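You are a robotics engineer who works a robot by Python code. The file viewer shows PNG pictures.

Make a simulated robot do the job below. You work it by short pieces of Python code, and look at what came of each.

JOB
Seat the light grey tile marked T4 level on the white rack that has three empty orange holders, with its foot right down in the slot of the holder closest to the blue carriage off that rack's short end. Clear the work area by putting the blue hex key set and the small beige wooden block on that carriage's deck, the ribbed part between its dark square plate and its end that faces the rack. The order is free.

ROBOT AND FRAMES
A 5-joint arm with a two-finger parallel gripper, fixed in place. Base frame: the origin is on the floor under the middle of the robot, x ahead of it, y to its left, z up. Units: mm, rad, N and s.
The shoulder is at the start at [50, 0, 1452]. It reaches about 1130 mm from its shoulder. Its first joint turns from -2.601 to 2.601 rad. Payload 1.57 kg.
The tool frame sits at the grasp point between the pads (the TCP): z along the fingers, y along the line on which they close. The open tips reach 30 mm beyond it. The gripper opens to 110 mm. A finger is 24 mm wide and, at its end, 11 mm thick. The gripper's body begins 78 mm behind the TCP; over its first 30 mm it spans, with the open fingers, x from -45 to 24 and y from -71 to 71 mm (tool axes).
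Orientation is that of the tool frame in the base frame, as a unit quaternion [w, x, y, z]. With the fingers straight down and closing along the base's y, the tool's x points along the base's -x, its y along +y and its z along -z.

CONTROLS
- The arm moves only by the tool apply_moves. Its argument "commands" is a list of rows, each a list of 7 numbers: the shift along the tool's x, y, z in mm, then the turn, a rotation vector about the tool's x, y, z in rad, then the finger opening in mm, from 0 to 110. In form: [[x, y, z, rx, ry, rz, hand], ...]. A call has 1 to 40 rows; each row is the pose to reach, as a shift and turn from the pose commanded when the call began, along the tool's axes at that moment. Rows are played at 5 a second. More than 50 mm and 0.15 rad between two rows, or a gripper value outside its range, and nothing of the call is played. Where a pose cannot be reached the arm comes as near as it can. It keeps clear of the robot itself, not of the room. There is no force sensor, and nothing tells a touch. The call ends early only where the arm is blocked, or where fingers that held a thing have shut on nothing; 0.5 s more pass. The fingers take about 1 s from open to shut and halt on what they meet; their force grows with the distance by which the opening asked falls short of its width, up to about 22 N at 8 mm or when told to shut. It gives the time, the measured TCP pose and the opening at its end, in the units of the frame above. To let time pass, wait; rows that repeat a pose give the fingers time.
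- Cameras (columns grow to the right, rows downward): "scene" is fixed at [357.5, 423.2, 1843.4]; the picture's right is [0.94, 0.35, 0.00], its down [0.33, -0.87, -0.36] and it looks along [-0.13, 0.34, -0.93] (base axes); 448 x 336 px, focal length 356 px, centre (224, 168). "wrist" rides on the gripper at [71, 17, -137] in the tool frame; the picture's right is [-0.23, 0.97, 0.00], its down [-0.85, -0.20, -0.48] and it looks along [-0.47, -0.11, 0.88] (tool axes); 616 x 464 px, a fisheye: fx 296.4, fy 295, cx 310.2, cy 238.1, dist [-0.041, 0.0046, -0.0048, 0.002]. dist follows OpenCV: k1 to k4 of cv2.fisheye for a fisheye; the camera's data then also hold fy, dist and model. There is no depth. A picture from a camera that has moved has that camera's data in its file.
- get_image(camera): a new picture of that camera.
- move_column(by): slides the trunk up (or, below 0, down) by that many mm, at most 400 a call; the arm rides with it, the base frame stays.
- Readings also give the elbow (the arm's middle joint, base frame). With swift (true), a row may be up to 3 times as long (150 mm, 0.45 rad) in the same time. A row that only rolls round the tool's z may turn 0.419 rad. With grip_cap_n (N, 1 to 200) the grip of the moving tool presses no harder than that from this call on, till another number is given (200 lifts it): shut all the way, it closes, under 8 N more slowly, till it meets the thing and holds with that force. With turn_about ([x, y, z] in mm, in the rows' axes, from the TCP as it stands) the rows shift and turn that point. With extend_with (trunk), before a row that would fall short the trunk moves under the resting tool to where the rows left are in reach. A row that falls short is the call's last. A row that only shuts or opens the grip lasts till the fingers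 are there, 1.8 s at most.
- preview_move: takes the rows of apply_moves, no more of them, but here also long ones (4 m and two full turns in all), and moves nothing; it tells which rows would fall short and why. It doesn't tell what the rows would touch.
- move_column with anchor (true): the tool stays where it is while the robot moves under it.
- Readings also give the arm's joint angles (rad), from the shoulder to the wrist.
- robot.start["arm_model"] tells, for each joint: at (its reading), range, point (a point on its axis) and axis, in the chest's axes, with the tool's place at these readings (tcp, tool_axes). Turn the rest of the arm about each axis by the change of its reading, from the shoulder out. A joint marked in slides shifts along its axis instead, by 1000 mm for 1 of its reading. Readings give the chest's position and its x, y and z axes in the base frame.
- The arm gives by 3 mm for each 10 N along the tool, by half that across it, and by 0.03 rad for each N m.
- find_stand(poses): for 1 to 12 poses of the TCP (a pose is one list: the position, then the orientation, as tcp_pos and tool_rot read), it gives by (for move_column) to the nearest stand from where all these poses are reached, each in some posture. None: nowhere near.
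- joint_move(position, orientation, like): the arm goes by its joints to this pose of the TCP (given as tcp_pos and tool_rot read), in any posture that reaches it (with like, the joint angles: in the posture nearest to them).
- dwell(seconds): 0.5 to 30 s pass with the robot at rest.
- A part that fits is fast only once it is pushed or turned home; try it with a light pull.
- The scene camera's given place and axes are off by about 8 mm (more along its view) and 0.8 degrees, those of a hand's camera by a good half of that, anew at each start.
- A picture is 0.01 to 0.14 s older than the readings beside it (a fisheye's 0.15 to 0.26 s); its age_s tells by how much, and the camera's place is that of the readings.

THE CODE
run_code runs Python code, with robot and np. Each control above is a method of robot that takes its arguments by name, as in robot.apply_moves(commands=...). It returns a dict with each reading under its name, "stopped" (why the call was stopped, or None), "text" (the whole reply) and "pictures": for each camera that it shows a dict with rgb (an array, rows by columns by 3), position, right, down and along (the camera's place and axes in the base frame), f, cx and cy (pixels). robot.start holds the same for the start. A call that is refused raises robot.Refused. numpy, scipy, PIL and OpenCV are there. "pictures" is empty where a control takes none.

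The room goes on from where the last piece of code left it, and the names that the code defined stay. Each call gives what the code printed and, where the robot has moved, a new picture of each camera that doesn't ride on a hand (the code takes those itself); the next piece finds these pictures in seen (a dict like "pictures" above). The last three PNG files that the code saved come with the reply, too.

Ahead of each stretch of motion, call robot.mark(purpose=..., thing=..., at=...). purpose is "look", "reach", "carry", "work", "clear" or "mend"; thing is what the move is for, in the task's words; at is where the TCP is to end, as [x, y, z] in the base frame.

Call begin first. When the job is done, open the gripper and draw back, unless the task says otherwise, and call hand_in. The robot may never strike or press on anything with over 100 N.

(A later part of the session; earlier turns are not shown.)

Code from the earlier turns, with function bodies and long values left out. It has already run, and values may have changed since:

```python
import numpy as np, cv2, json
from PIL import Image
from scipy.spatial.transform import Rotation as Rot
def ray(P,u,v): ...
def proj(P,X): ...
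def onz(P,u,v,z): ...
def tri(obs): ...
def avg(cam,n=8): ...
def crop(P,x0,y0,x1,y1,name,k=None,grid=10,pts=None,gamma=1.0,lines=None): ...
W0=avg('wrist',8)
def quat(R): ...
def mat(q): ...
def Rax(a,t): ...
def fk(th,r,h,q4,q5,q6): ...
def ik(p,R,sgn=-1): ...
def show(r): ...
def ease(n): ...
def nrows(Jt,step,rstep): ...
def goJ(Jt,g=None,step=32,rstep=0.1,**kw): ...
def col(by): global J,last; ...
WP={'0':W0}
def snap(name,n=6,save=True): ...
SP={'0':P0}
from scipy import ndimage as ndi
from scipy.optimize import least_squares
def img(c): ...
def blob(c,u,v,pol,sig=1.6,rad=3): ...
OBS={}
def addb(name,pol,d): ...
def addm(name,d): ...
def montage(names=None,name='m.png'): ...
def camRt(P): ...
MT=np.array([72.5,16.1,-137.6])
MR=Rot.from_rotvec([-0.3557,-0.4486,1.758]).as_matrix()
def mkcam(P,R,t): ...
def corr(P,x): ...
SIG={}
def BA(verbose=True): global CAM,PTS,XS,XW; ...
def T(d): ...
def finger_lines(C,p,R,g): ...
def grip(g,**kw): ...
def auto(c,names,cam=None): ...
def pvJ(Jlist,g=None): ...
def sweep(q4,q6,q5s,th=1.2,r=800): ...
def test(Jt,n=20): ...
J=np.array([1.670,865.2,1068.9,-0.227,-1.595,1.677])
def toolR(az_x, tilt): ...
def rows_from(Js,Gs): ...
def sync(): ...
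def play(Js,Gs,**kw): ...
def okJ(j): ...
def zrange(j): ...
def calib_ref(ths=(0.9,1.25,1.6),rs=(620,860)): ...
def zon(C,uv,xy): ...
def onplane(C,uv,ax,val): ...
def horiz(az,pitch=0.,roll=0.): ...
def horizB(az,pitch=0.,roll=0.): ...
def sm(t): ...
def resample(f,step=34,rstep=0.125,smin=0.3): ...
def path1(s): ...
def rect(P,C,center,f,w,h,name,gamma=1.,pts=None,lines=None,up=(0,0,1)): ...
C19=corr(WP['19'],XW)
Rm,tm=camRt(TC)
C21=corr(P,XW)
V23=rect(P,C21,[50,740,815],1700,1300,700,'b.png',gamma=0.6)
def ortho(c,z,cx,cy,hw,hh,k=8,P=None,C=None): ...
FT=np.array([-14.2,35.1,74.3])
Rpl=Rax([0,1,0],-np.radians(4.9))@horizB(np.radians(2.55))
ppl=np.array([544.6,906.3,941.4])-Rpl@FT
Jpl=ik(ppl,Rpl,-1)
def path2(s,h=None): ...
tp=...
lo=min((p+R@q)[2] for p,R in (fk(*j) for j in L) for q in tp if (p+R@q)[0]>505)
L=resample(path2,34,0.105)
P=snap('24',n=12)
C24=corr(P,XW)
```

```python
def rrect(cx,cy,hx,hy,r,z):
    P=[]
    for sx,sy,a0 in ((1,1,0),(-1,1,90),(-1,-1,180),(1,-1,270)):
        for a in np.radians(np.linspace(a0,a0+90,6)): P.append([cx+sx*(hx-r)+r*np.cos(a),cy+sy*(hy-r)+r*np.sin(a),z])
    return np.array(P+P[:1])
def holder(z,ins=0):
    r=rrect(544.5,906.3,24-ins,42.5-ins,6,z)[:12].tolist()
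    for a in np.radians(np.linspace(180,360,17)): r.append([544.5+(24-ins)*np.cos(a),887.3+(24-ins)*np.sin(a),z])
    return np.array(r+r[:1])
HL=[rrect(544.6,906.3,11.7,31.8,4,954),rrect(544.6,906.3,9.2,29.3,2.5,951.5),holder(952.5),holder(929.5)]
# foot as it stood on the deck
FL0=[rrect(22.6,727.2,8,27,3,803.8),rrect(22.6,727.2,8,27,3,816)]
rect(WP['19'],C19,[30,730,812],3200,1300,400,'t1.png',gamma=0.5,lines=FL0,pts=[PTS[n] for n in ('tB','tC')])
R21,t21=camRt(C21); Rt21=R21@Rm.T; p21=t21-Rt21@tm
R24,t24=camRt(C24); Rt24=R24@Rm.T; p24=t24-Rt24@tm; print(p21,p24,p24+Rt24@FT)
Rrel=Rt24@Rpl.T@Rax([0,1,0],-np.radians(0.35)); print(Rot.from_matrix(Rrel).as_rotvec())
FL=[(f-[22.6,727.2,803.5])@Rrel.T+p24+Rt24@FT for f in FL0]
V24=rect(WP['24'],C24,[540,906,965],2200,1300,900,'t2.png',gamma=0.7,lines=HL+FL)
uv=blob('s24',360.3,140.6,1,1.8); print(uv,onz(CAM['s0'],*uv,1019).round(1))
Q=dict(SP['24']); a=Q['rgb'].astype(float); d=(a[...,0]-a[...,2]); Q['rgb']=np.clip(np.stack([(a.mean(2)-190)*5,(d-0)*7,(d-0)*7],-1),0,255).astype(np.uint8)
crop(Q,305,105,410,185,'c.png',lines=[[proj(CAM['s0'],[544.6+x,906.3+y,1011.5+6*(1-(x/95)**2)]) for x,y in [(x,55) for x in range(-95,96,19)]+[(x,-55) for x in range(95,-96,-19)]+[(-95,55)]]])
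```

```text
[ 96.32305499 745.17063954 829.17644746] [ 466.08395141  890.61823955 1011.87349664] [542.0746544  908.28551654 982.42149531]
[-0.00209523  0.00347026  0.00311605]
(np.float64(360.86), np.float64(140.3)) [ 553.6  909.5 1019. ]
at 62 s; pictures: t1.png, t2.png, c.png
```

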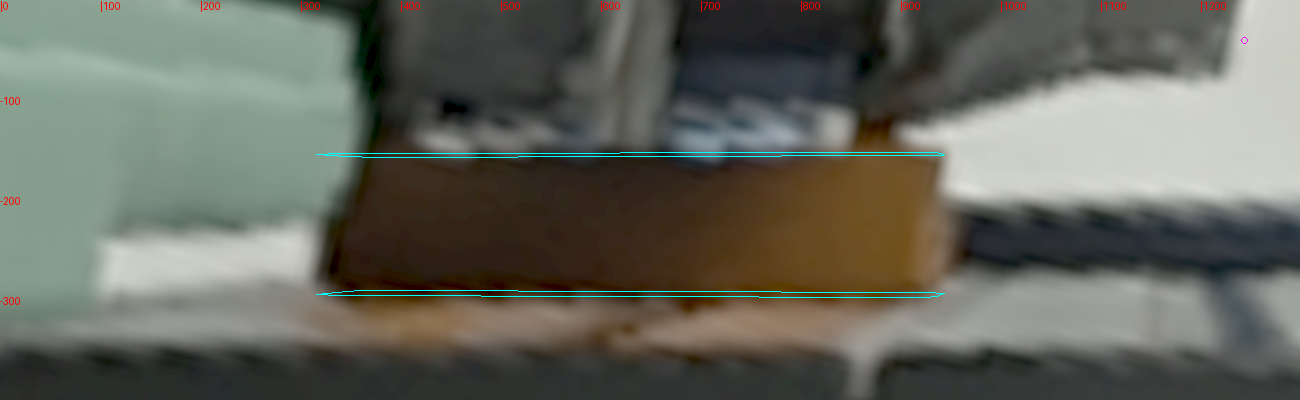

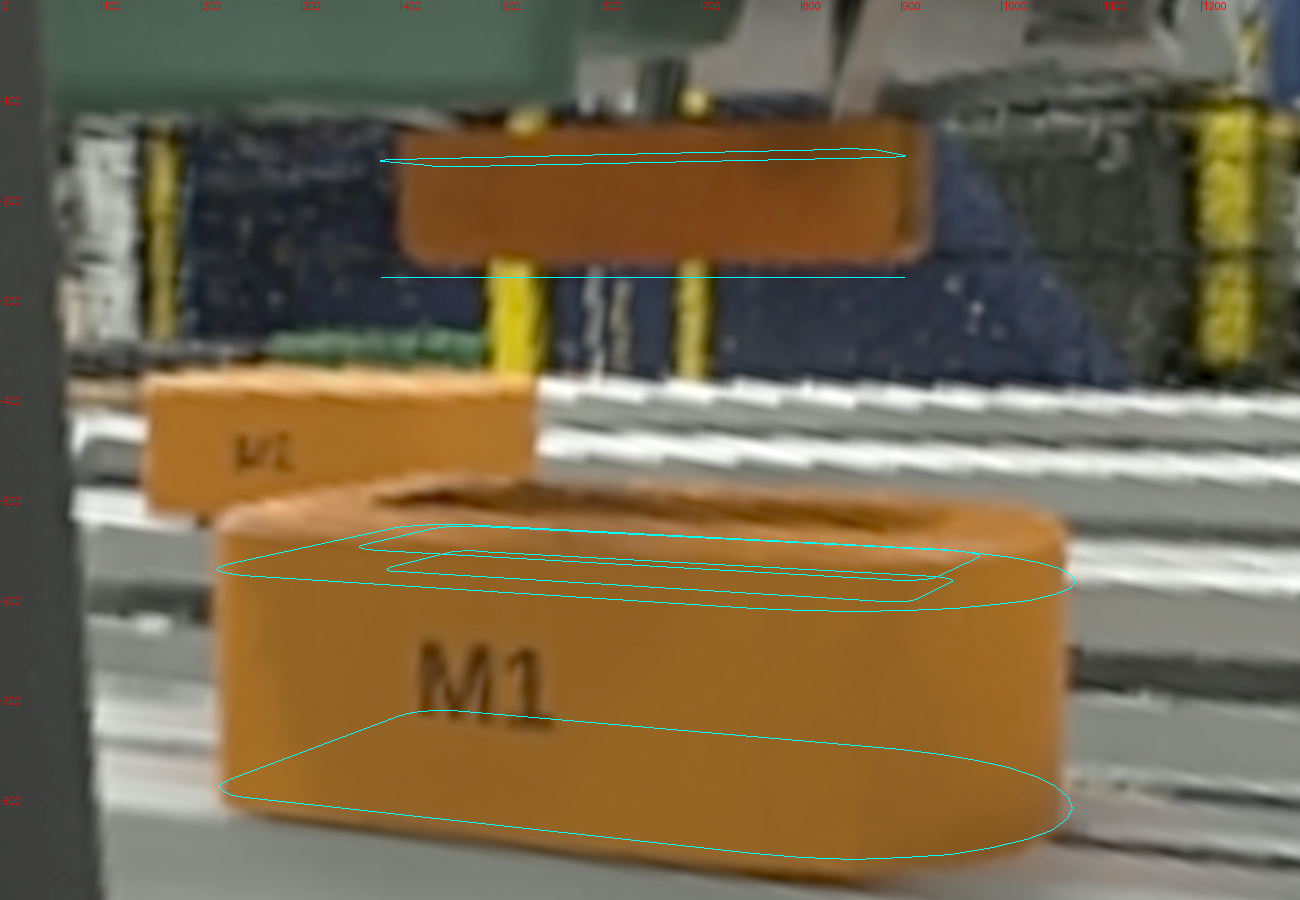

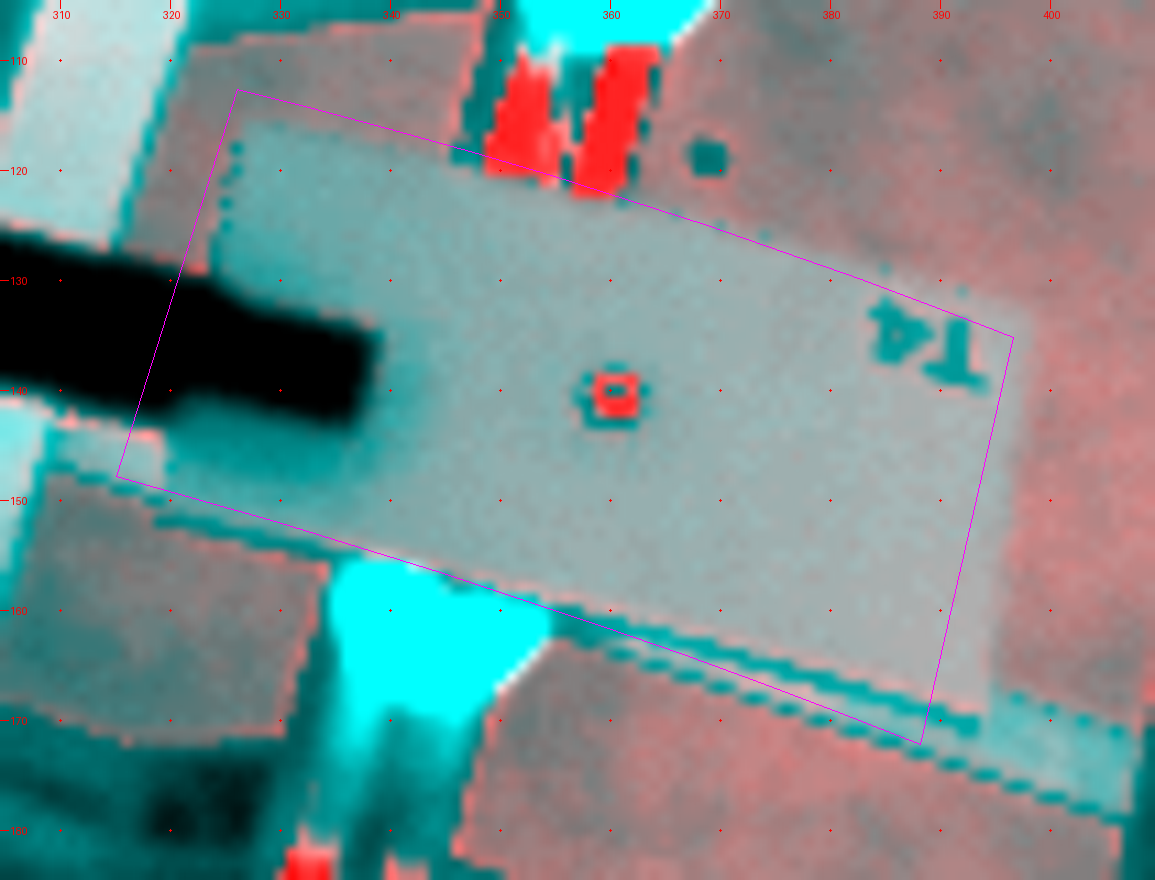

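```python
SAG=6.5
def tile_edges():
    # tile frame: origin at the foot's bottom centre; top of end edges at +27.7
    zt=lambda x:27.7+SAG*(1-(x/95)**2); E=[]
    for x in np.arange(-88,89,4.):
        for s in (1,-1): E.append(([x,55*s,zt(x)],[0,s,0]))
    for y in np.arange(-48,49,4.):
        for s in (1,-1): E.append(([95*s,y,zt(95)],[s,0,0]))
    return np.array([e[0] for e in E]),np.array([e[1] for e in E],float)
TE,TN=tile_edges()
def fit_outline(P,x0,z,pitch=0,chan='lum',mask=None,name=None):
    C=CAM['s0']; a=P['rgb'].astype(float); x=np.array(x0,float)
    def pts(x):
        R=Rax([0,0,1],x[2])@Rax([0,1,0],pitch); X=TE@R.T+[x[0],x[1],z]; N=TN@R.T
        X[:,2]-=4*(np.sum((C['position']-X)*N,1)>0); return X,N
    for it in range(4):
        X,N=pts(x); uv=proj(C,X); tg=proj(C,X+np.cross(N,[0,0,1]))-uv; n=np.stack([tg[:,1],-tg[:,0]],1); n/=np.linalg.norm(n,axis=1)[:,None]; n*=np.sign(np.sum(n*(proj(C,X+N)-uv),1))[:,None]
        ts=np.arange(-2.5,2.51,0.1); S=uv[:,None]+ts[None,:,None]*n[:,None]
        g=a.mean(2) if chan=='lum' else a[...,0]-a[...,2]
        pr=ndi.map_coordinates(g,[S[...,1],S[...,0]],order=3); d=-ndi.gaussian_filter1d(pr,3,axis=1,order=1); k=d.argmax(1); ok=(k>3)&(k<len(ts)-4)&(d.max(1)>(2 if chan=='lum' else 0.25))
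        if mask is not None: ok&=mask(X,uv)
        q=uv+ts[k][:,None]*n
        s=least_squares(lambda x:np.sum((proj(C,pts(x)[0])-q)*n,1)[ok],x,loss='cauchy',f_scale=0.25,x_scale=[1,1,0.01]); x=s.x
    print('fit',x[:2].round(1),'yaw',np.degrees(x[2]).round(2),'n',ok.sum(),'mad',np.median(abs(s.fun)).round(2))
    if name:
        c=proj(C,[x[0],x[1],z+30]).astype(int); crop(P,c[0]-50,c[1]-38,c[0]+50,c[1]+38,name,pts=proj(C,pts(x)[0])[ok])
    return x
fit_outline(SP['0'],[22.6,727.2,0],803.5)
fit_outline(SP['18'],[22.6,727.2,0],803.5)
fit_outline(SP['21'],[14,731,0.07],803.5,name='a.png')
fit_outline(SP['22'],[14,731,0.07],803.5)
fit_outline(SP['23'],[14,731,0.07],834,pitch=-np.radians(4.9),name='b.png')
fit_outline(SP['24'],[552,909,0.08],984,chan='rb',name='c.png');
```

```text
fit [ 22.2 727.1] yaw -0.12 n 140 mad 0.11
fit [ 22.1 727. ] yaw -0.09 n 138 mad 0.1
fit [ 14.4 725.6] yaw 4.67 n 131 mad 0.19
fit [ 13.  725.4] yaw 4.93 n 132 mad 0.11
fit [ 18.1 725.5] yaw 4.53 n 133 mad 0.19
fit [552.9 905.9] yaw 4.21 n 66 mad 0.7
at 62 s; pictures: a.png, b.png, c.png
```

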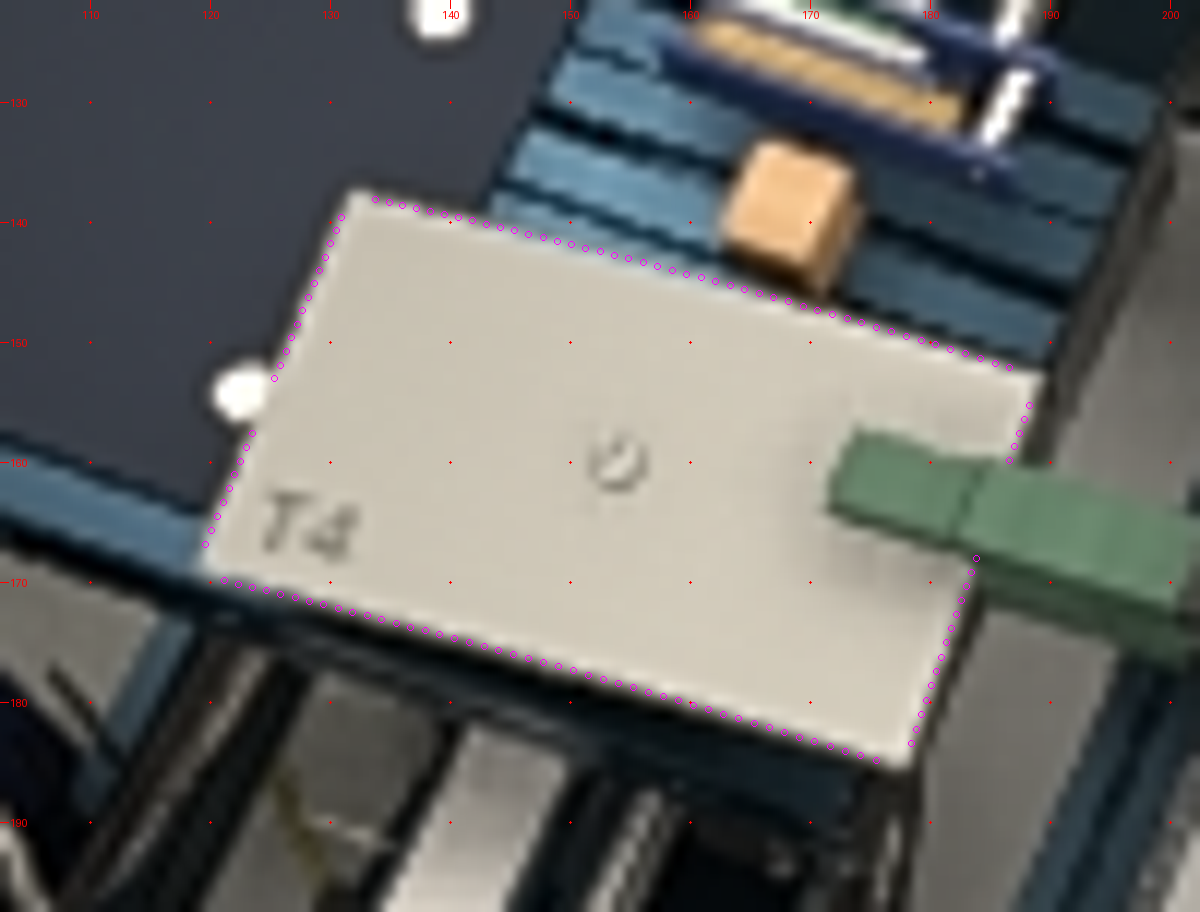

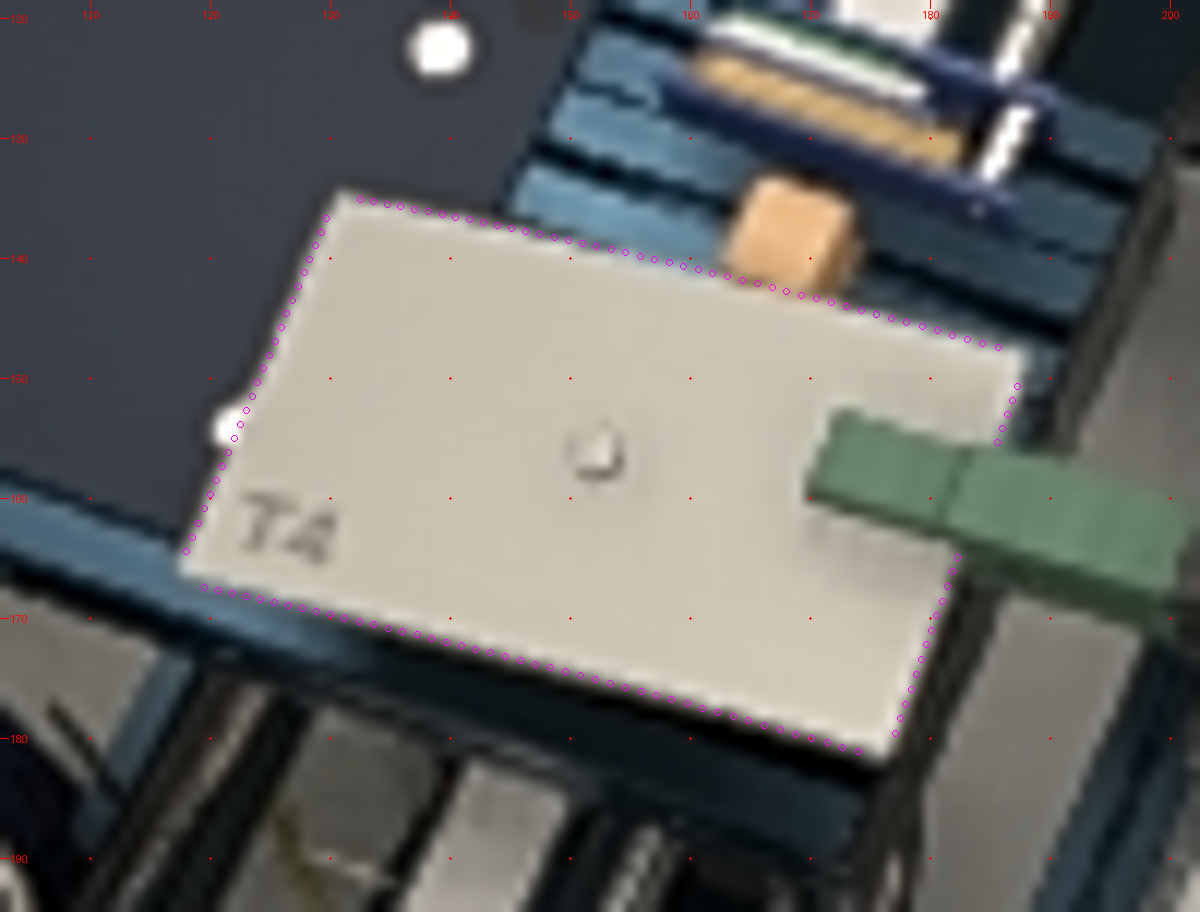

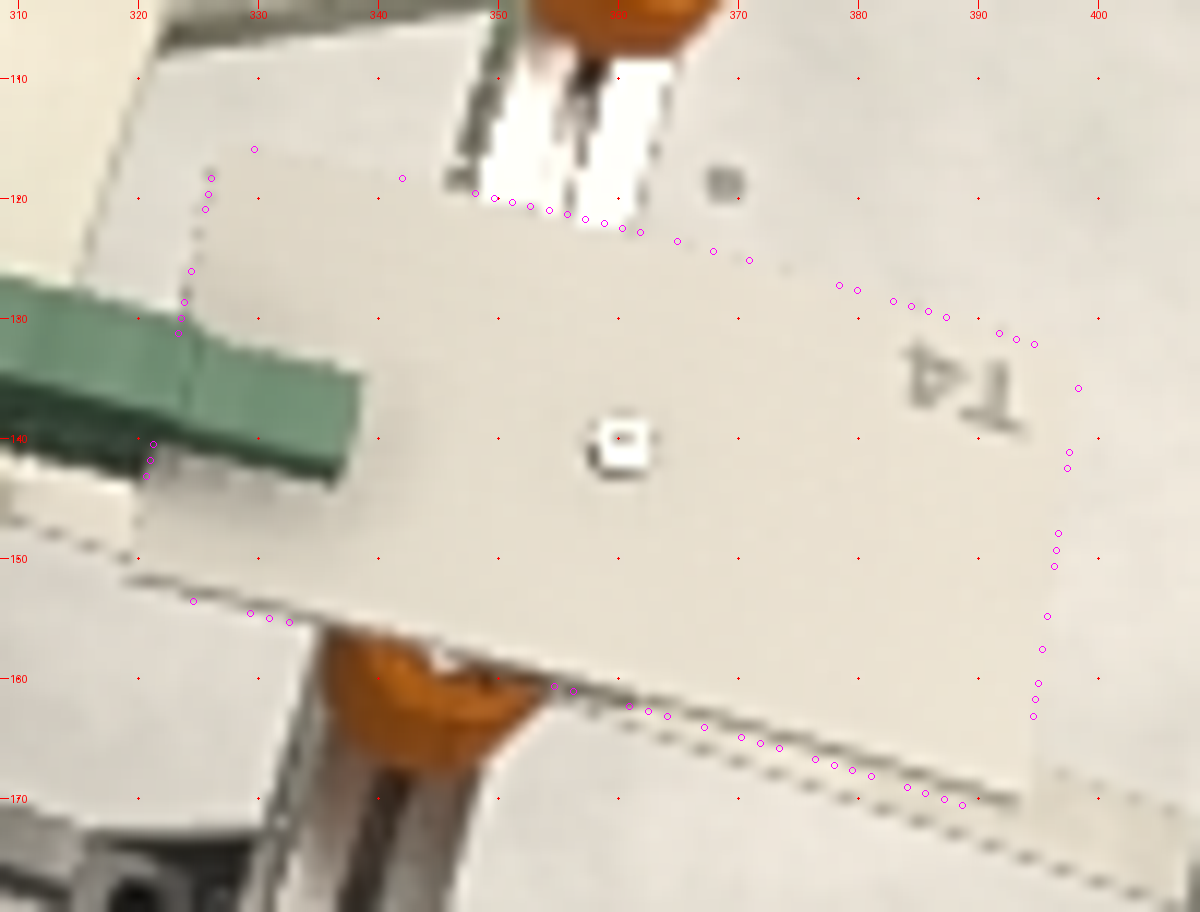

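```python
def ink(c,u0,v0,u1,v1):
    g=img(c)['rgb'][v0:v1,u0:u1,0].astype(float); bg=cv2.medianBlur(img(c)['rgb'][...,0].copy(),15)[v0:v1,u0:u1].astype(float); w=np.clip((bg-g)/bg-0.06,0,None)
    V,U=np.mgrid[v0:v1,u0:u1]; return (round((w*U).sum()/w.sum(),2),round((w*V).sum()/w.sum(),2))
addm('M1',{'4':ink('4',409,81,431,88),'5':ink('5',483,130,509,140),'6':ink('6',460,113,484,123),'24':ink('24',404,188,420,214)}); SIG['M1']=0.5
print(OBS['M1'])
addb('rs1',-1,{'24':(609,184,3.5)}); addm('bolt1',{'24':(470,67.5)})
P=WP['24']
for c,P in WP.items():
    if 'raw' not in P:
        P['raw']=np.array(P['position']); R,t=camRt(P); Rt=R@MR.T; P['position']=(t+P['tcp']+Rt@MT)/2
auto('24',{'fB':(-1,10)})
addb('fH',-1,{'6':(386,217),'4':(369,173),'24':(542,230,1.2)})
crop(WP['24'],380,20,616,300,'a.png',pts=proj(corr(WP['24'],XW),np.array([[1401,1038,0],[2001,1038,0],[2001,418,0],PTS['rs1'],PTS['bolt1'],PTS['fB']])))
print(OBS['fB'].get('24'),onz(CAM['6'],386,217,0),onz(CAM['4'],369,173,0))
montage(['M1','rs1','bolt1','fH'])
```

```text
{'4': (np.float64(420.84), np.float64(84.28)), '5': (np.float64(496.89), np.float64(134.67)), '6': (np.float64(472.43), np.float64(117.33)), '24': (np.float64(411.13), np.float64(201.79))}
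None [1395.71989852 1035.38994846    0.        ] [1394.84200206 1036.4470862     0.        ]
at 62 s; pictures: a.png, m.png
```

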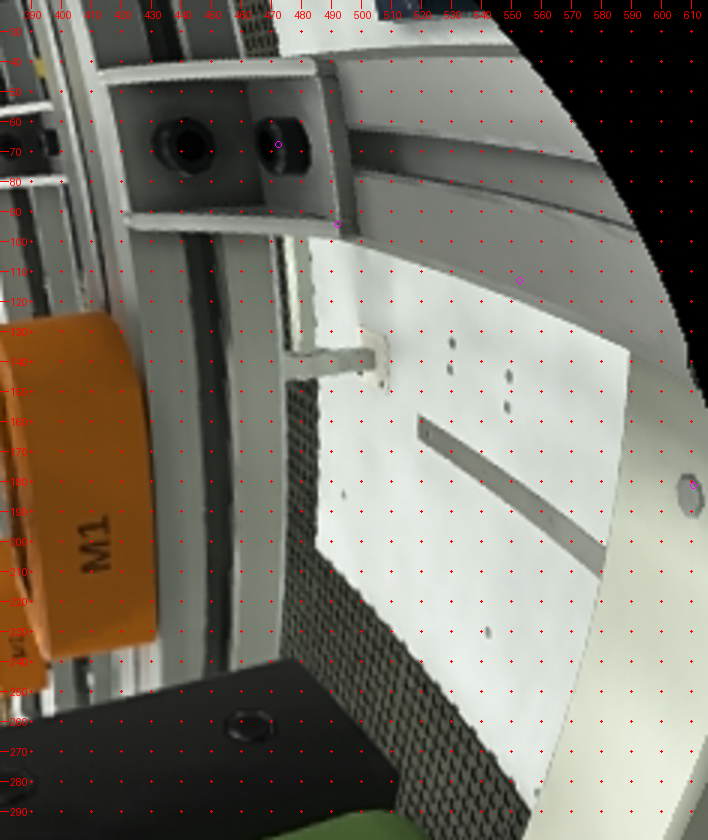

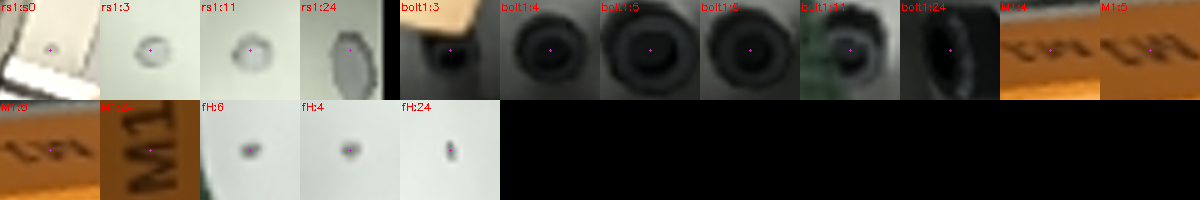

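```python
del OBS['fH']['24']
addb('fI',-1,{'24':(542,230,1.2),'6':(490,194.5,1.3),'4':(473,155.5,1.3)})
for n,a,b in zip('JKLM',[(416.5,214),(426,212),(415,237.5),(423,237)],[(549,145),(548.5,155),(530,134),(529.5,142.5)]): addb('f'+n,-1,{'6':(*a,1.4,2),'24':(*b,1.2,2)})
addm('rs1',{'24':(609.5,184.3)}); addm('bolt1',{'24':(468.7,67.8)})
BA(False)
for n in ('M1','rs1','bolt1','hs1','hs2','hh','fI','fJ','fM','tscrew','dk1'): print(n,PTS[n].round(1),{c:float(np.linalg.norm(proj(CAM[c],PTS[n])-uv).round(1)) for c,uv in OBS[n].items()})
def view(P,C,center,mmpp=0.15,w=900,h=900):
    o=np.array(C['position']); a=np.array(center,float)-o; f=np.linalg.norm(a)/mmpp; a/=np.linalg.norm(a); r=np.cross(a,[0,0,1]); r/=np.linalg.norm(r); d=np.cross(a,r)
    U,V=np.meshgrid(np.arange(w)-w/2,np.arange(h)-h/2); m=proj(C,o+(a*f+U[...,None]*r+V[...,None]*d)).astype(np.float32)
    return dict(position=o,right=r,down=d,along=a,f=f,cx=w/2,cy=h/2,rgb=cv2.remap(P['rgb'],m[...,0],m[...,1],cv2.INTER_CUBIC))
def hmodel(x):
    cx,cy,hx,hy,zt,zb=x; L=[]
    for z,ins in ((zt,1.3),(zt-1.5,0),(zb,0)):
        r=rrect(cx,cy,hx-ins,hy-ins,6,z)[:12].tolist()
        for a in np.radians(np.linspace(180,360,25)): r.append([cx+(hx-ins)*np.cos(a),cy-hy+hx+(hx-ins)*np.sin(a),z])
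        L.append(np.array(r+r[:1]))
    return L
VS={}
for c in ('3','4','5','6','24','s0'):
    V=view(img(c),CAM[c],[544,906,944],0.2,500,500); a=V['rgb'].astype(float); m=((a[...,0]-a[...,2])/(a[...,0]+10)>0.36)&(a[...,0]>a[...,1]*1.1)
    m=ndi.binary_opening(ndi.binary_fill_holes(m),iterations=4); lab,_=ndi.label(m); m=lab==np.bincount(lab[lab>0]).argmax(); vv,uu=np.nonzero(m)
    ang=np.radians({'24':np.r_[-70:150:10],'3':np.r_[-60:80:10]}.get(c,np.r_[0:360:10])); D=np.stack([np.cos(ang),np.sin(ang)]); V['D']=D; V['S']=(np.c_[uu,vv]@D).max(0); V['px']=np.linalg.norm(V['position']-[544,906,944])/CAM[c]['f']/0.2; VS[c]=V
def hres(x):
    X=np.vstack(hmodel(x[:6])); return np.concatenate([((proj(V,X)@V['D']).max(0)-V['S'])/V['px']+x[6] for V in VS.values()])
s=least_squares(hres,[544,906,24,42.5,956,929,0],loss='soft_l1',f_scale=0.4); HX=s.x; print(HX.round(2),np.median(abs(s.fun)))
ims=[]
for c,V in VS.items():
    im=V['rgb'].copy()
    for Ln in hmodel(HX[:6])+[rrect(HX[0],HX[1],11.7,31.8,4,HX[4])]: cv2.polylines(im,[(proj(V,Ln)*16).astype(np.int32)],False,(0,255,255),1,cv2.LINE_AA,4)
    ims.append(im)
Image.fromarray(np.vstack([np.hstack(ims[:3]),np.hstack(ims[3:])])).save('a.png')
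```

```text
cost 93.48197058543062 scene [  1.4022  -2.2996 -11.707   -0.0122  -0.0012  -0.0023] wrist [ 3.5785  5.3855  1.0324 -0.0015  0.0034  0.0108]
0 [-0.0313  0.1224  0.1269 -0.0005  0.     -0.0007]
1 [ 0.6057  0.5956 -0.8578 -0.001   0.0007 -0.0003]
10 [-0.5628 -1.7148  1.7005 -0.0003  0.0003  0.0021]
11 [ 1.2911  0.12   -0.2712 -0.0021 -0.0011  0.0077]
14 [-0.6138  0.564  -0.0024 -0.0009 -0.0007  0.0003]
2 [-1.5939 -1.3982 -0.2288  0.0017 -0.0023 -0.0021]
24 [ 0.5086 -0.6168  0.1662 -0.001   0.001  -0.0003]
3 [ 0.1226  0.1196 -0.1117  0.0014  0.0021 -0.002 ]
4 [-0.2774 -0.1599 -0.0085  0.0004 -0.0005 -0.0003]
5 [ 0.7069  2.4428 -1.571   0.0021 -0.0004 -0.0008]
6 [-0.8131 -0.4701  0.9191 -0.0013 -0.0005  0.0003]
7 [ 0.068   0.4467 -0.494   0.0021 -0.0002  0.0004]
8 [ 0.5238  0.1818  0.2863 -0.0003  0.0004  0.0001]
9 [-0.0351 -0.2228  0.0843  0.0006  0.0011  0.0001]
mount [  66.6   18.4 -139.3] [array([1.5, 0.1]), array([-1.1,  1.1])]
M1 [517.7 913.1 943.5] {'4': 0.6, '5': 0.5, '6': 0.2, '24': 0.2}
rs1 [424.9 870.6 846.7] {'s0': 0.4, '3': 0.2, '11': 0.3, '24': 0.2}
bolt1 [497.7 821.6 900.3] {'3': 0.8, '4': 0.4, '5': 0.2, '6': 0.2, '11': 0.3, '24': 0.6}
hs1 [543.3 886.4 943.4] {'s0': 0.2, '4': 0.1, '5': 0.2, '6': 0.2}
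hs2 [543.3 924.9 943.3] {'s0': 0.2, '4': 0.1, '5': 0.1, '6': 0.1}
hh [543.3 905.6 943.7] {'s0': 0.2, '4': 0.0, '5': 0.0, '6': 0.0}
fI [1402.3 1657.7    0. ] {'24': 0.0, '6': 0.0, '4': 0.0}
fJ [1425.3 1200.9    0. ] {'6': 0.1, '24': 0.1}
fM [1599.5 1242.6   -0. ] {'6': 0.2, '24': 0.1}
tscrew [ 22.5 726.7 839.6] {'s0': 0.2, '2': 0.1, '7': 0.3, '10': 0.2, '14': 0.4, '9': 0.2}
dk1 [ 97.  887.9 803.6] {'0': 0.6, '1': 0.7, '2': 0.4, 's0': 0.4, '7': 0.4, '10': 0.5}
[541.4  903.62  23.02  41.54 959.68 928.16   0.26] 0.31930095033366773
at 62 s; pictures: a.png
```

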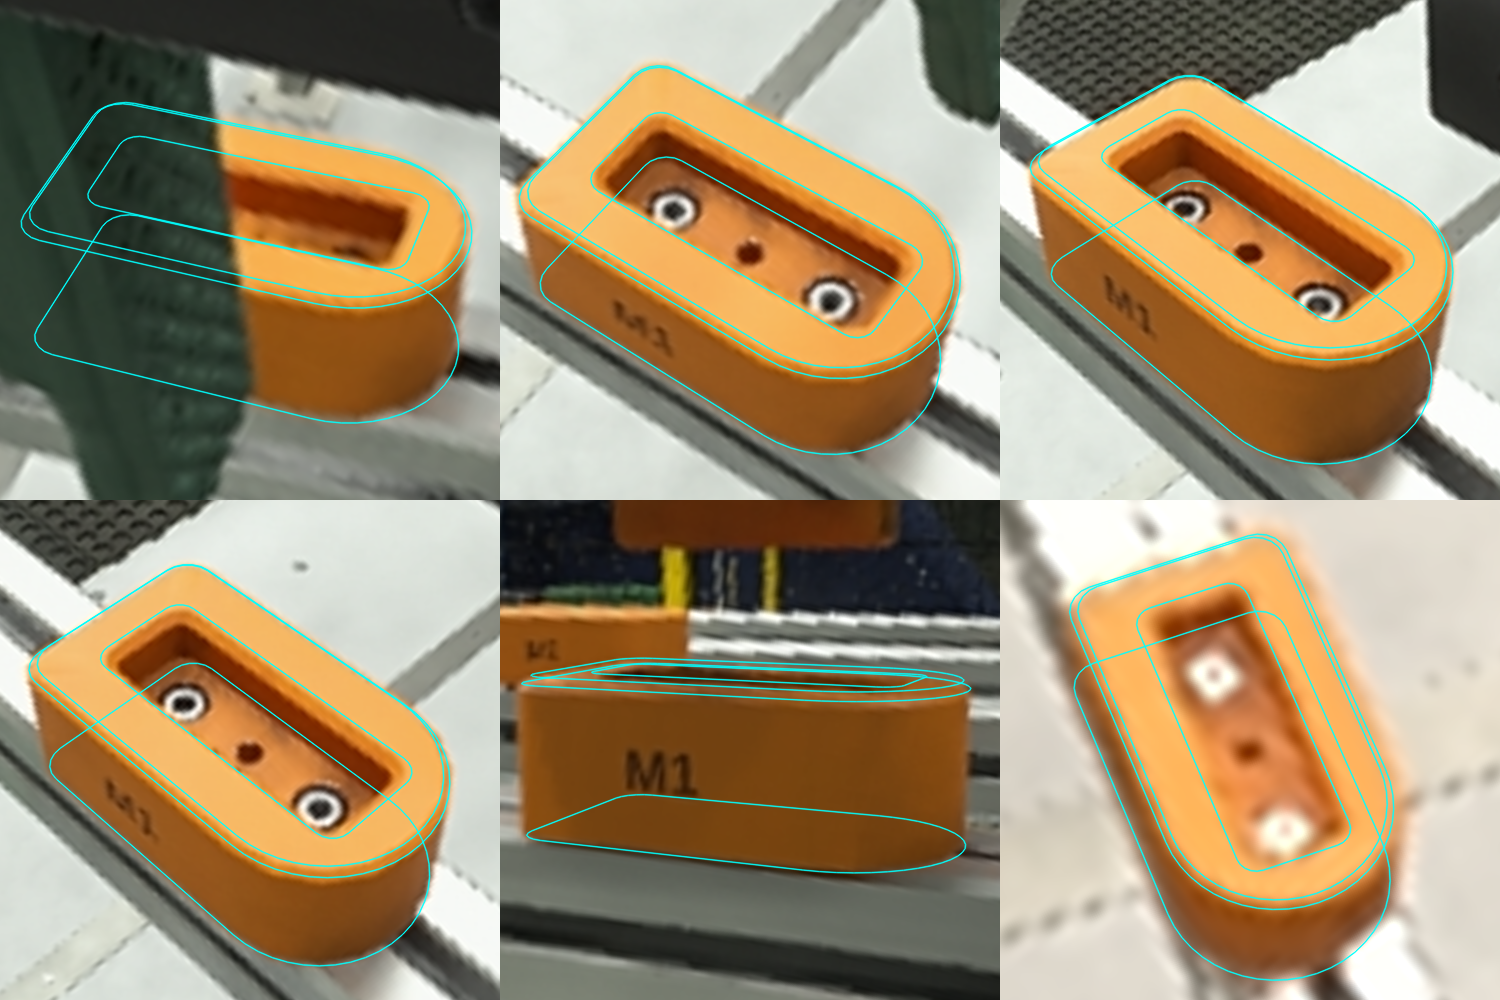

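```python
HC=np.array([541.9,904.0])
def back(V,C,u,v):
    o,d=ray(V,u,v); return proj(C,o+100*d)
FP={k:back(V24,C24,*uv) for k,uv in dict(L=(399,200),R=(931,190),B=(665,262),T=(665,121)).items()}
C=CAM['24']; print(C['position'])
for k,uv in FP.items(): print(k,uv.round(1),onplane(C,uv,0,551).round(1))
zf=onplane(C,FP['B'],0,551)[2]
print('screw',onz(CAM['s0'],360.1,140.6,zf+35.8))
cs=np.array([onz(CAM['s0'],*uv,zf+27.7) for uv in [(326.3,115.5),(398.5,132.5),(394.2,169.7),(319,151)]]); print(cs.round(1),cs.mean(0))
e=cs[1]+cs[2]-cs[0]-cs[3]; print(np.degrees(np.arctan2(e[1],e[0])))
fit_outline(SP['24'],[552,909,0.08],zf,chan='rb')
# tile pose in the camera from its corners in the wrist picture (pose 23, plain background)
uvs={k:back(V23,C21,*uv) for k,uv in dict(Cb=(968,173),Ct=(963,122),Bb=(1110,368),N=(590,189),FL=(466,440),FR=(874,445),F1=(490,489),F2=(820,497)).items()}
def tres(x):
    R=Rot.from_rotvec(x[3:6]).as_matrix(); W=lambda q:np.asarray(q,float)@R.T+x[:3]; r=[]
    r+=list((proj(C,W([-95,-55,23.7]))-uvs['Cb'])/0.5); r+=list((proj(C,W([95,-55,23.7]))-uvs['Bb'])/0.5)
    def line(a,b,uv):
        o,d=ray(C,*uv); a,b=W(a),W(b); n=np.cross(a-o,b-o); return d@n/np.linalg.norm(n)*296/0.4
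    r.append(line([-95,-55,23.7],[-95,55,23.7],uvs['N'])); r+=[line([-7,-9,0],[-7,9,0],uvs[k]) for k in ('F1','F2')]
    r.append(line([-7,x[6],0],[-7,x[6],9],uvs['FL'])); r.append(line([7,-x[6],0],[7,-x[6],9],uvs['FR']))
    r+=list((proj(CAM['s0'],W([0,0,35.8]))-[360.1,140.6])/0.4)
    for q,uv in zip([(-95,55),(95,55),(95,-55),(-95,-55)],[(326.3,115.5),(398.5,132.5),(394.2,169.7),(319,151)]): r+=list((proj(CAM['s0'],W([*q,27.7]))-uv)/0.6)
    return np.array(r)
s=least_squares(tres,[551,908,984,0,0,0.08,27]); TX=s.x; print(TX[:3].round(1),np.degrees(TX[3:6]).round(2),TX[6],s.fun.round(1))
```

```text
[332.28375447 815.99101421 983.54369961]
L [349.6 222.8] [551.  940.3 991. ]
R [334.9 153.9] [551.  878.3 991.3]
B [351.2 186.6] [551.  907.7 984. ]
T [332.8 190. ] [551.  907.7 999. ]
screw [ 551.17412891  908.07341661 1019.76931524]
[[ 451.7  953.5 1011.7]
 [ 642.1  971.2 1011.7]
 [ 651.9  863.7 1011.7]
 [ 460.7  846.6 1011.7]] [ 551.57922302  908.7853554  1011.66931524]
5.209043690352197
fit [552.7 906.3] yaw 5.0 n 58 mad 0.66
[551.2 907.7 984.9] [-1.5  -0.18  4.84] 27.65032528134494 [-0.5 -0.2  0.9 -1.3  1.1  0.4 -2.   0.5  0.4  0.3 -0.9  0.2 -0.6 -0.7 -0.1 -0.5  0.3  0.4  0.1]
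at 62 s; pictures: none, as the robot has not moved
```

```python
FOOT=np.array([551.3,907.9,984.3])
p_act=None
R_,t_=camRt(CAM['24']); TC=corr(mkcam(W0,MR,MT),XW); Rm,tm=camRt(TC); Ract=R_@Rm.T; p_act=t_-Ract@tm; FT=Ract.T@(FOOT-p_act); print(p_act,FT)
def target(dxy,dyaw,dpitch=0):
    p,R=fk(*J); f=p+R@FT; Rn=Rax([0,0,1],np.radians(dyaw))@Rax([0,1,0],-np.radians(dpitch))@R
    return ik(f+[*dxy,0]-Rn@FT,Rn,-1)
for dy in (-0.5,-1,-1.3,-1.6,-2,-2.5,-3,-4.7):
    j=target(HC-FOOT[:2],dy); print(dy,j.round(3),pvJ([j])[:130])
ims=[ortho(c,959,541.7,903.8,26,46,9) for c in ('4','5','6')]
Image.fromarray(np.hstack(ims)).save('a.png')
ims=[ortho(c,956.5,541.7,903.8,26,46,9) for c in ('4','5','6')]
Image.fromarray(np.hstack(ims)).save('b.png')
Rt_=Rax([0,0,1],np.radians(4.7))
rect(WP['23'],CAM['24'],FOOT+[0,0,7],4200,1300,500,'c.png',gamma=0.55,lines=[rrect(0,0,8,28,2.5,z)@Rt_.T+FOOT for z in (1.5,14)])
```

```text
[ 466.37098215  889.37405673 1011.94653308] [-14.55277722  33.92723393  83.41246257]
-0.5 [  1.378 893.71  992.     -1.659  -1.343   0.016] every row is in reach
-1 [  1.379 896.432 992.     -1.658  -1.352   0.015] every row is in reach
-1.3 [  1.379 898.068 992.     -1.658  -1.358   0.015] every row is in reach
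-1.6 [  1.38  899.707 992.     -1.658  -1.364   0.014] would fall short: row 1 (row 1: joint 2 at its end (1 is at the shoulder); short by 9.0 mm and 0.035 rad; no clear posture reaches
-2 [  1.38  901.896 992.     -1.658  -1.371   0.014] would fall short: row 1 (row 1: joint 2 at its end (1 is at the shoulder); short by 10.0 mm and 0.035 rad; no clear posture reache
-2.5 [  1.381 904.637 992.     -1.658  -1.381   0.013] would fall short: row 1 (row 1: joint 2 at its end (1 is at the shoulder); short by 10.0 mm and 0.052 rad; no clear posture reache
-3 [  1.382 907.385 992.     -1.658  -1.39    0.012] would fall short: row 1 (row 1: joint 2 at its end (1 is at the shoulder); short by 10.0 mm and 0.052 rad; no clear posture reache
-4.7 [  1.384 916.771 992.     -1.657  -1.422   0.009] would fall short: row 1 (row 1: joint 2 at its end (1 is at the shoulder); short by 11.0 mm and 0.087 rad; no clear posture reache
at 62 s; pictures: scene, a.png, b.png, c.png
```

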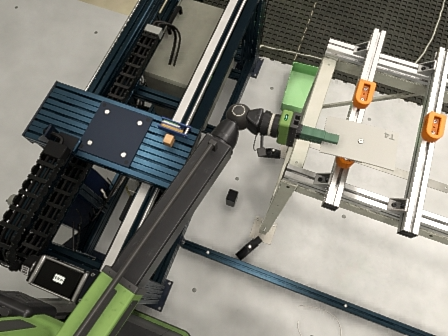

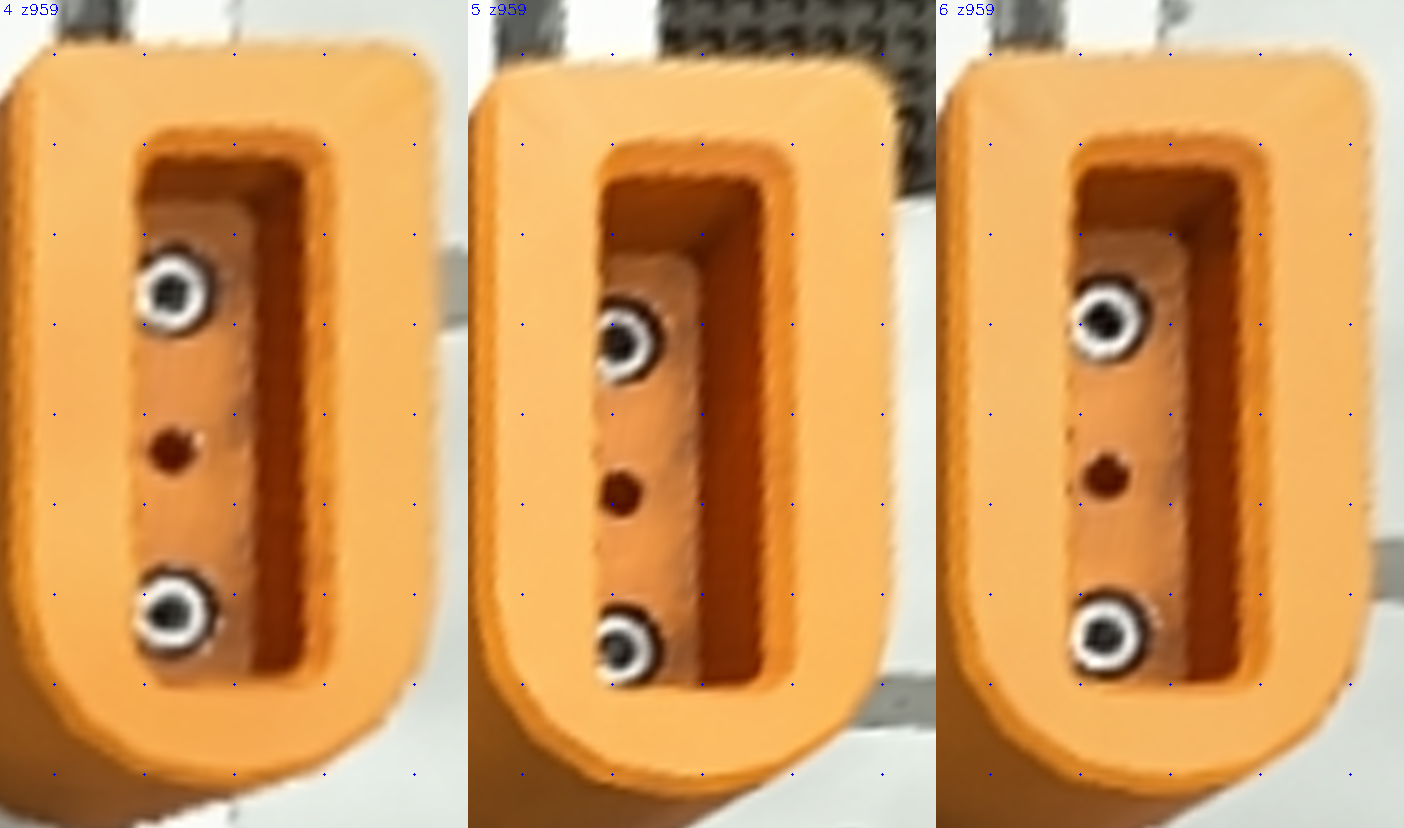

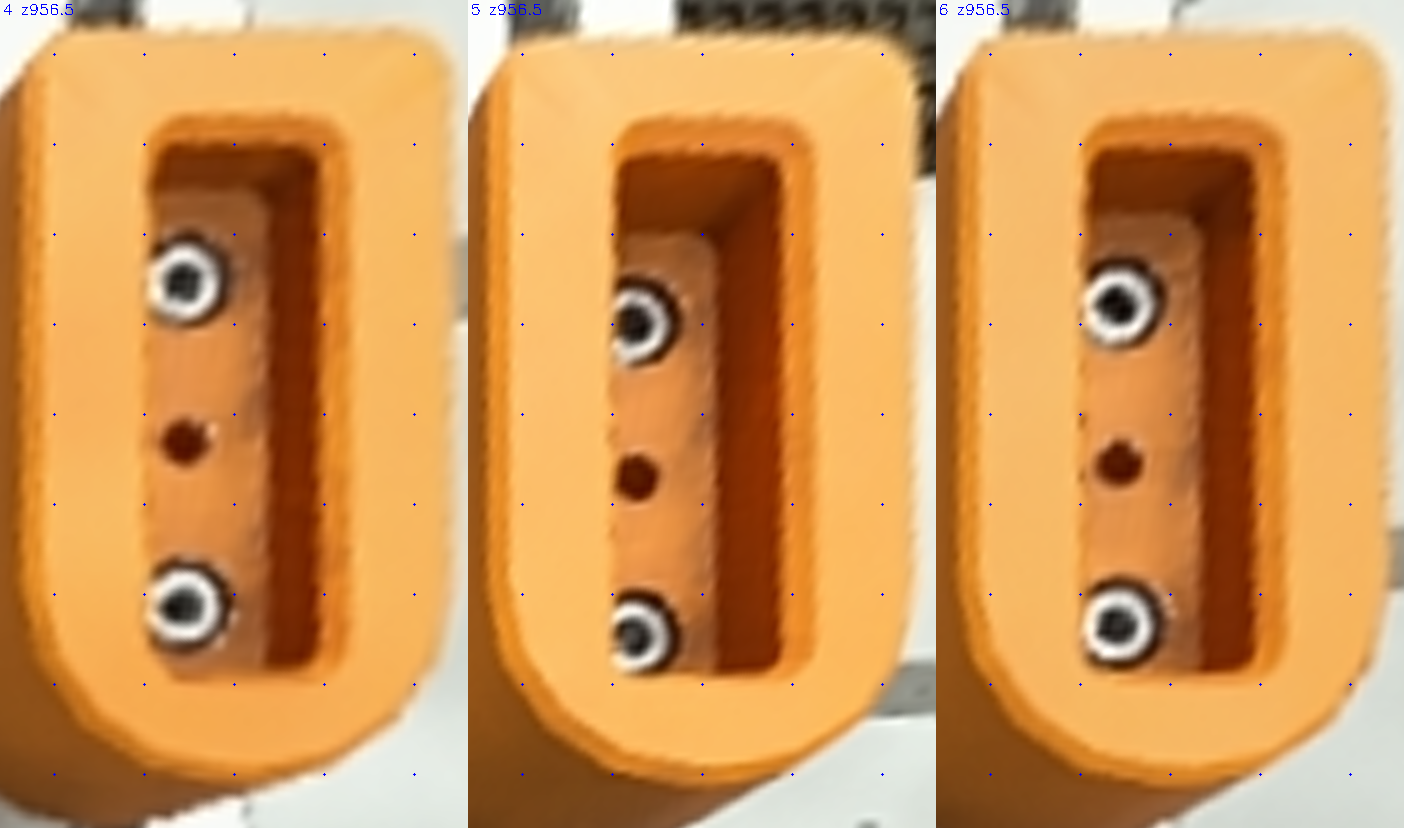

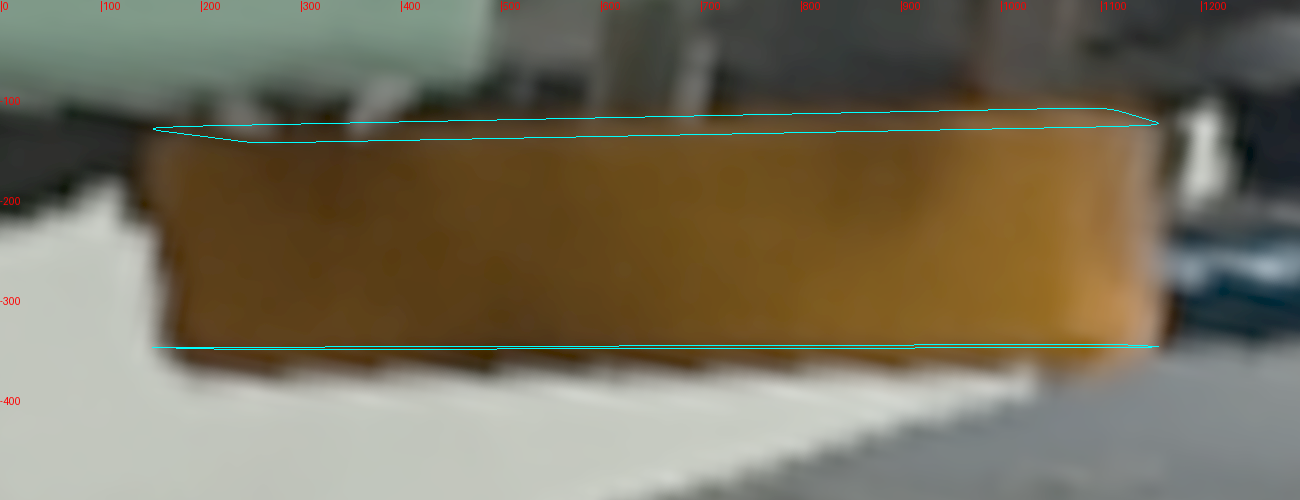

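```python
HC=np.array([542.0,904.2])
j=target(HC-FOOT[:2],-1.05,-0.3); print(j)
robot.mark(purpose='carry',thing='light grey tile marked T4',at=[*fk(*j)[0][:2].round().tolist(),976])
goJ(j,step=4)
col(-20); P=snap('25',n=10,save=False); SP['25']=avg('scene',12)
def locate(c,ref='24'):
    # camera pose from static points, by patch matching against the reference picture
    P=WP[c]; C0=corr(P,XW); A=[];B=[]
    for X,nrm in STAT:
        ims=[]
        for Pp,Cc,h in ((WP[ref],CAM[ref],20),(P,C0,44)):
            sc=np.linalg.norm(X-CAM[ref]['position'])/296/3; n_=np.array(nrm,float); e1=np.array([0,1.,0]); e2=np.cross(n_,e1); d=X-CAM[ref]['position']; e2/=max(0.3,abs(d@n_)/np.linalg.norm(d))
            U,V=np.meshgrid(np.arange(-h-12,h+13),np.arange(-h,h+1)); m=proj(Cc,X+sc*(U[...,None]*e1+V[...,None]*e2)).astype(np.float32); ims.append(cv2.remap(Pp['rgb'],m[...,0],m[...,1],cv2.INTER_CUBIC))
        r=cv2.matchTemplate(ims[1],ims[0],cv2.TM_CCOEFF_NORMED); v,u=np.unravel_index(r.argmax(),r.shape)
        if r.max()>0.75: A.append(X); B.append(proj(C0,X+sc*((u-24)*e1+(v-24)*e2)))
    A=np.array(A);B=np.array(B)
    s=least_squares(lambda x:np.r_[((proj(corr(C0,x),A)-B)/0.3).ravel(),x[:3]/1.3,x[3:]/0.003],np.zeros(6),loss='soft_l1',x_scale=[1,1,1,.003,.003,.003]); CAM[c]=corr(C0,s.x)
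    print('locate',len(A),s.x.round(4),np.abs(s.fun[:-6]).max().round(1)); return CAM[c]
STAT=[(PTS['M1'],(1,0,0)),(onplane(CAM['24'],(440,67.5),0,511),(1,0,0)),(PTS['bolt1'],(1,0,0))]+[(PTS[n],(0,0,1)) for n in ('fI','fJ','fM')]+[(onplane(CAM['24'],(496,98),2,889),(0,0,1)),(onplane(CAM['24'],(384,68),0,730),(1,0,0))]
def inhand(C):
    R_,t_=camRt(C); R0_,t0_=camRt(CAM['24']); D=R_@R0_.T; return D@(FOOT-t0_)+t_,D@Rax([0,0,1],np.radians(4.7))
C=locate('25'); f,Rf=inhand(C); print(C['position'],f,np.degrees(Rot.from_matrix(Rf).as_rotvec()))
HL=[rrect(*HC,11.3,31,4,959),hmodel(HX[:6])[2]]
V25=rect(P,C,[540,904,965],2200,1300,800,'b.png',gamma=0.7,lines=HL+[rrect(0,0,8,28,2.5,z)@Rf.T+f for z in (1.5,14)])
crop(SP['25'],305,105,410,185,'a.png',pts=[proj(CAM['s0'],f+Rf@q) for q in ([0,0,35.8],[95,55,27.7],[95,-55,27.7],[-95,55,27.7],[-95,-55,27.7])])
```

```text
[  1.37869324 896.92648296 993.68680086  -1.65294523  -1.35308318   0.01420243]
t 63.0 stopped None tcp [ 459.   886.6 1011. ] cmd [ 458.8  886.7 1011.1] drot [-0.0016  0.0022  0.0018] grip 3.9 q [-1.379, 0.0, 0.0, 0.375, -1.651, -1.349, 0.016] chest [-0.4, 0.1, 991.4]
t 63.9 stopped None tcp [457.6 886.8 992.1] cmd [458.8 886.7 991.1] drot [-0.0007  0.0052  0.0028] grip 3.9 q [-1.379, 0.0, 0.0, 0.375, -1.651, -1.349, 0.016] chest [0.8, -0.5, 972.6]
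locate 7 [-2.3429 -0.0378 -1.8957  0.0032 -0.0018 -0.0006] 10.0
[321.89006799 815.82126981 963.80874002] [542.73360298 903.23203103 965.66382511] [ 0.29515804 -0.1753743   3.52995325]
at 64 s; pictures: scene, b.png, a.png
```

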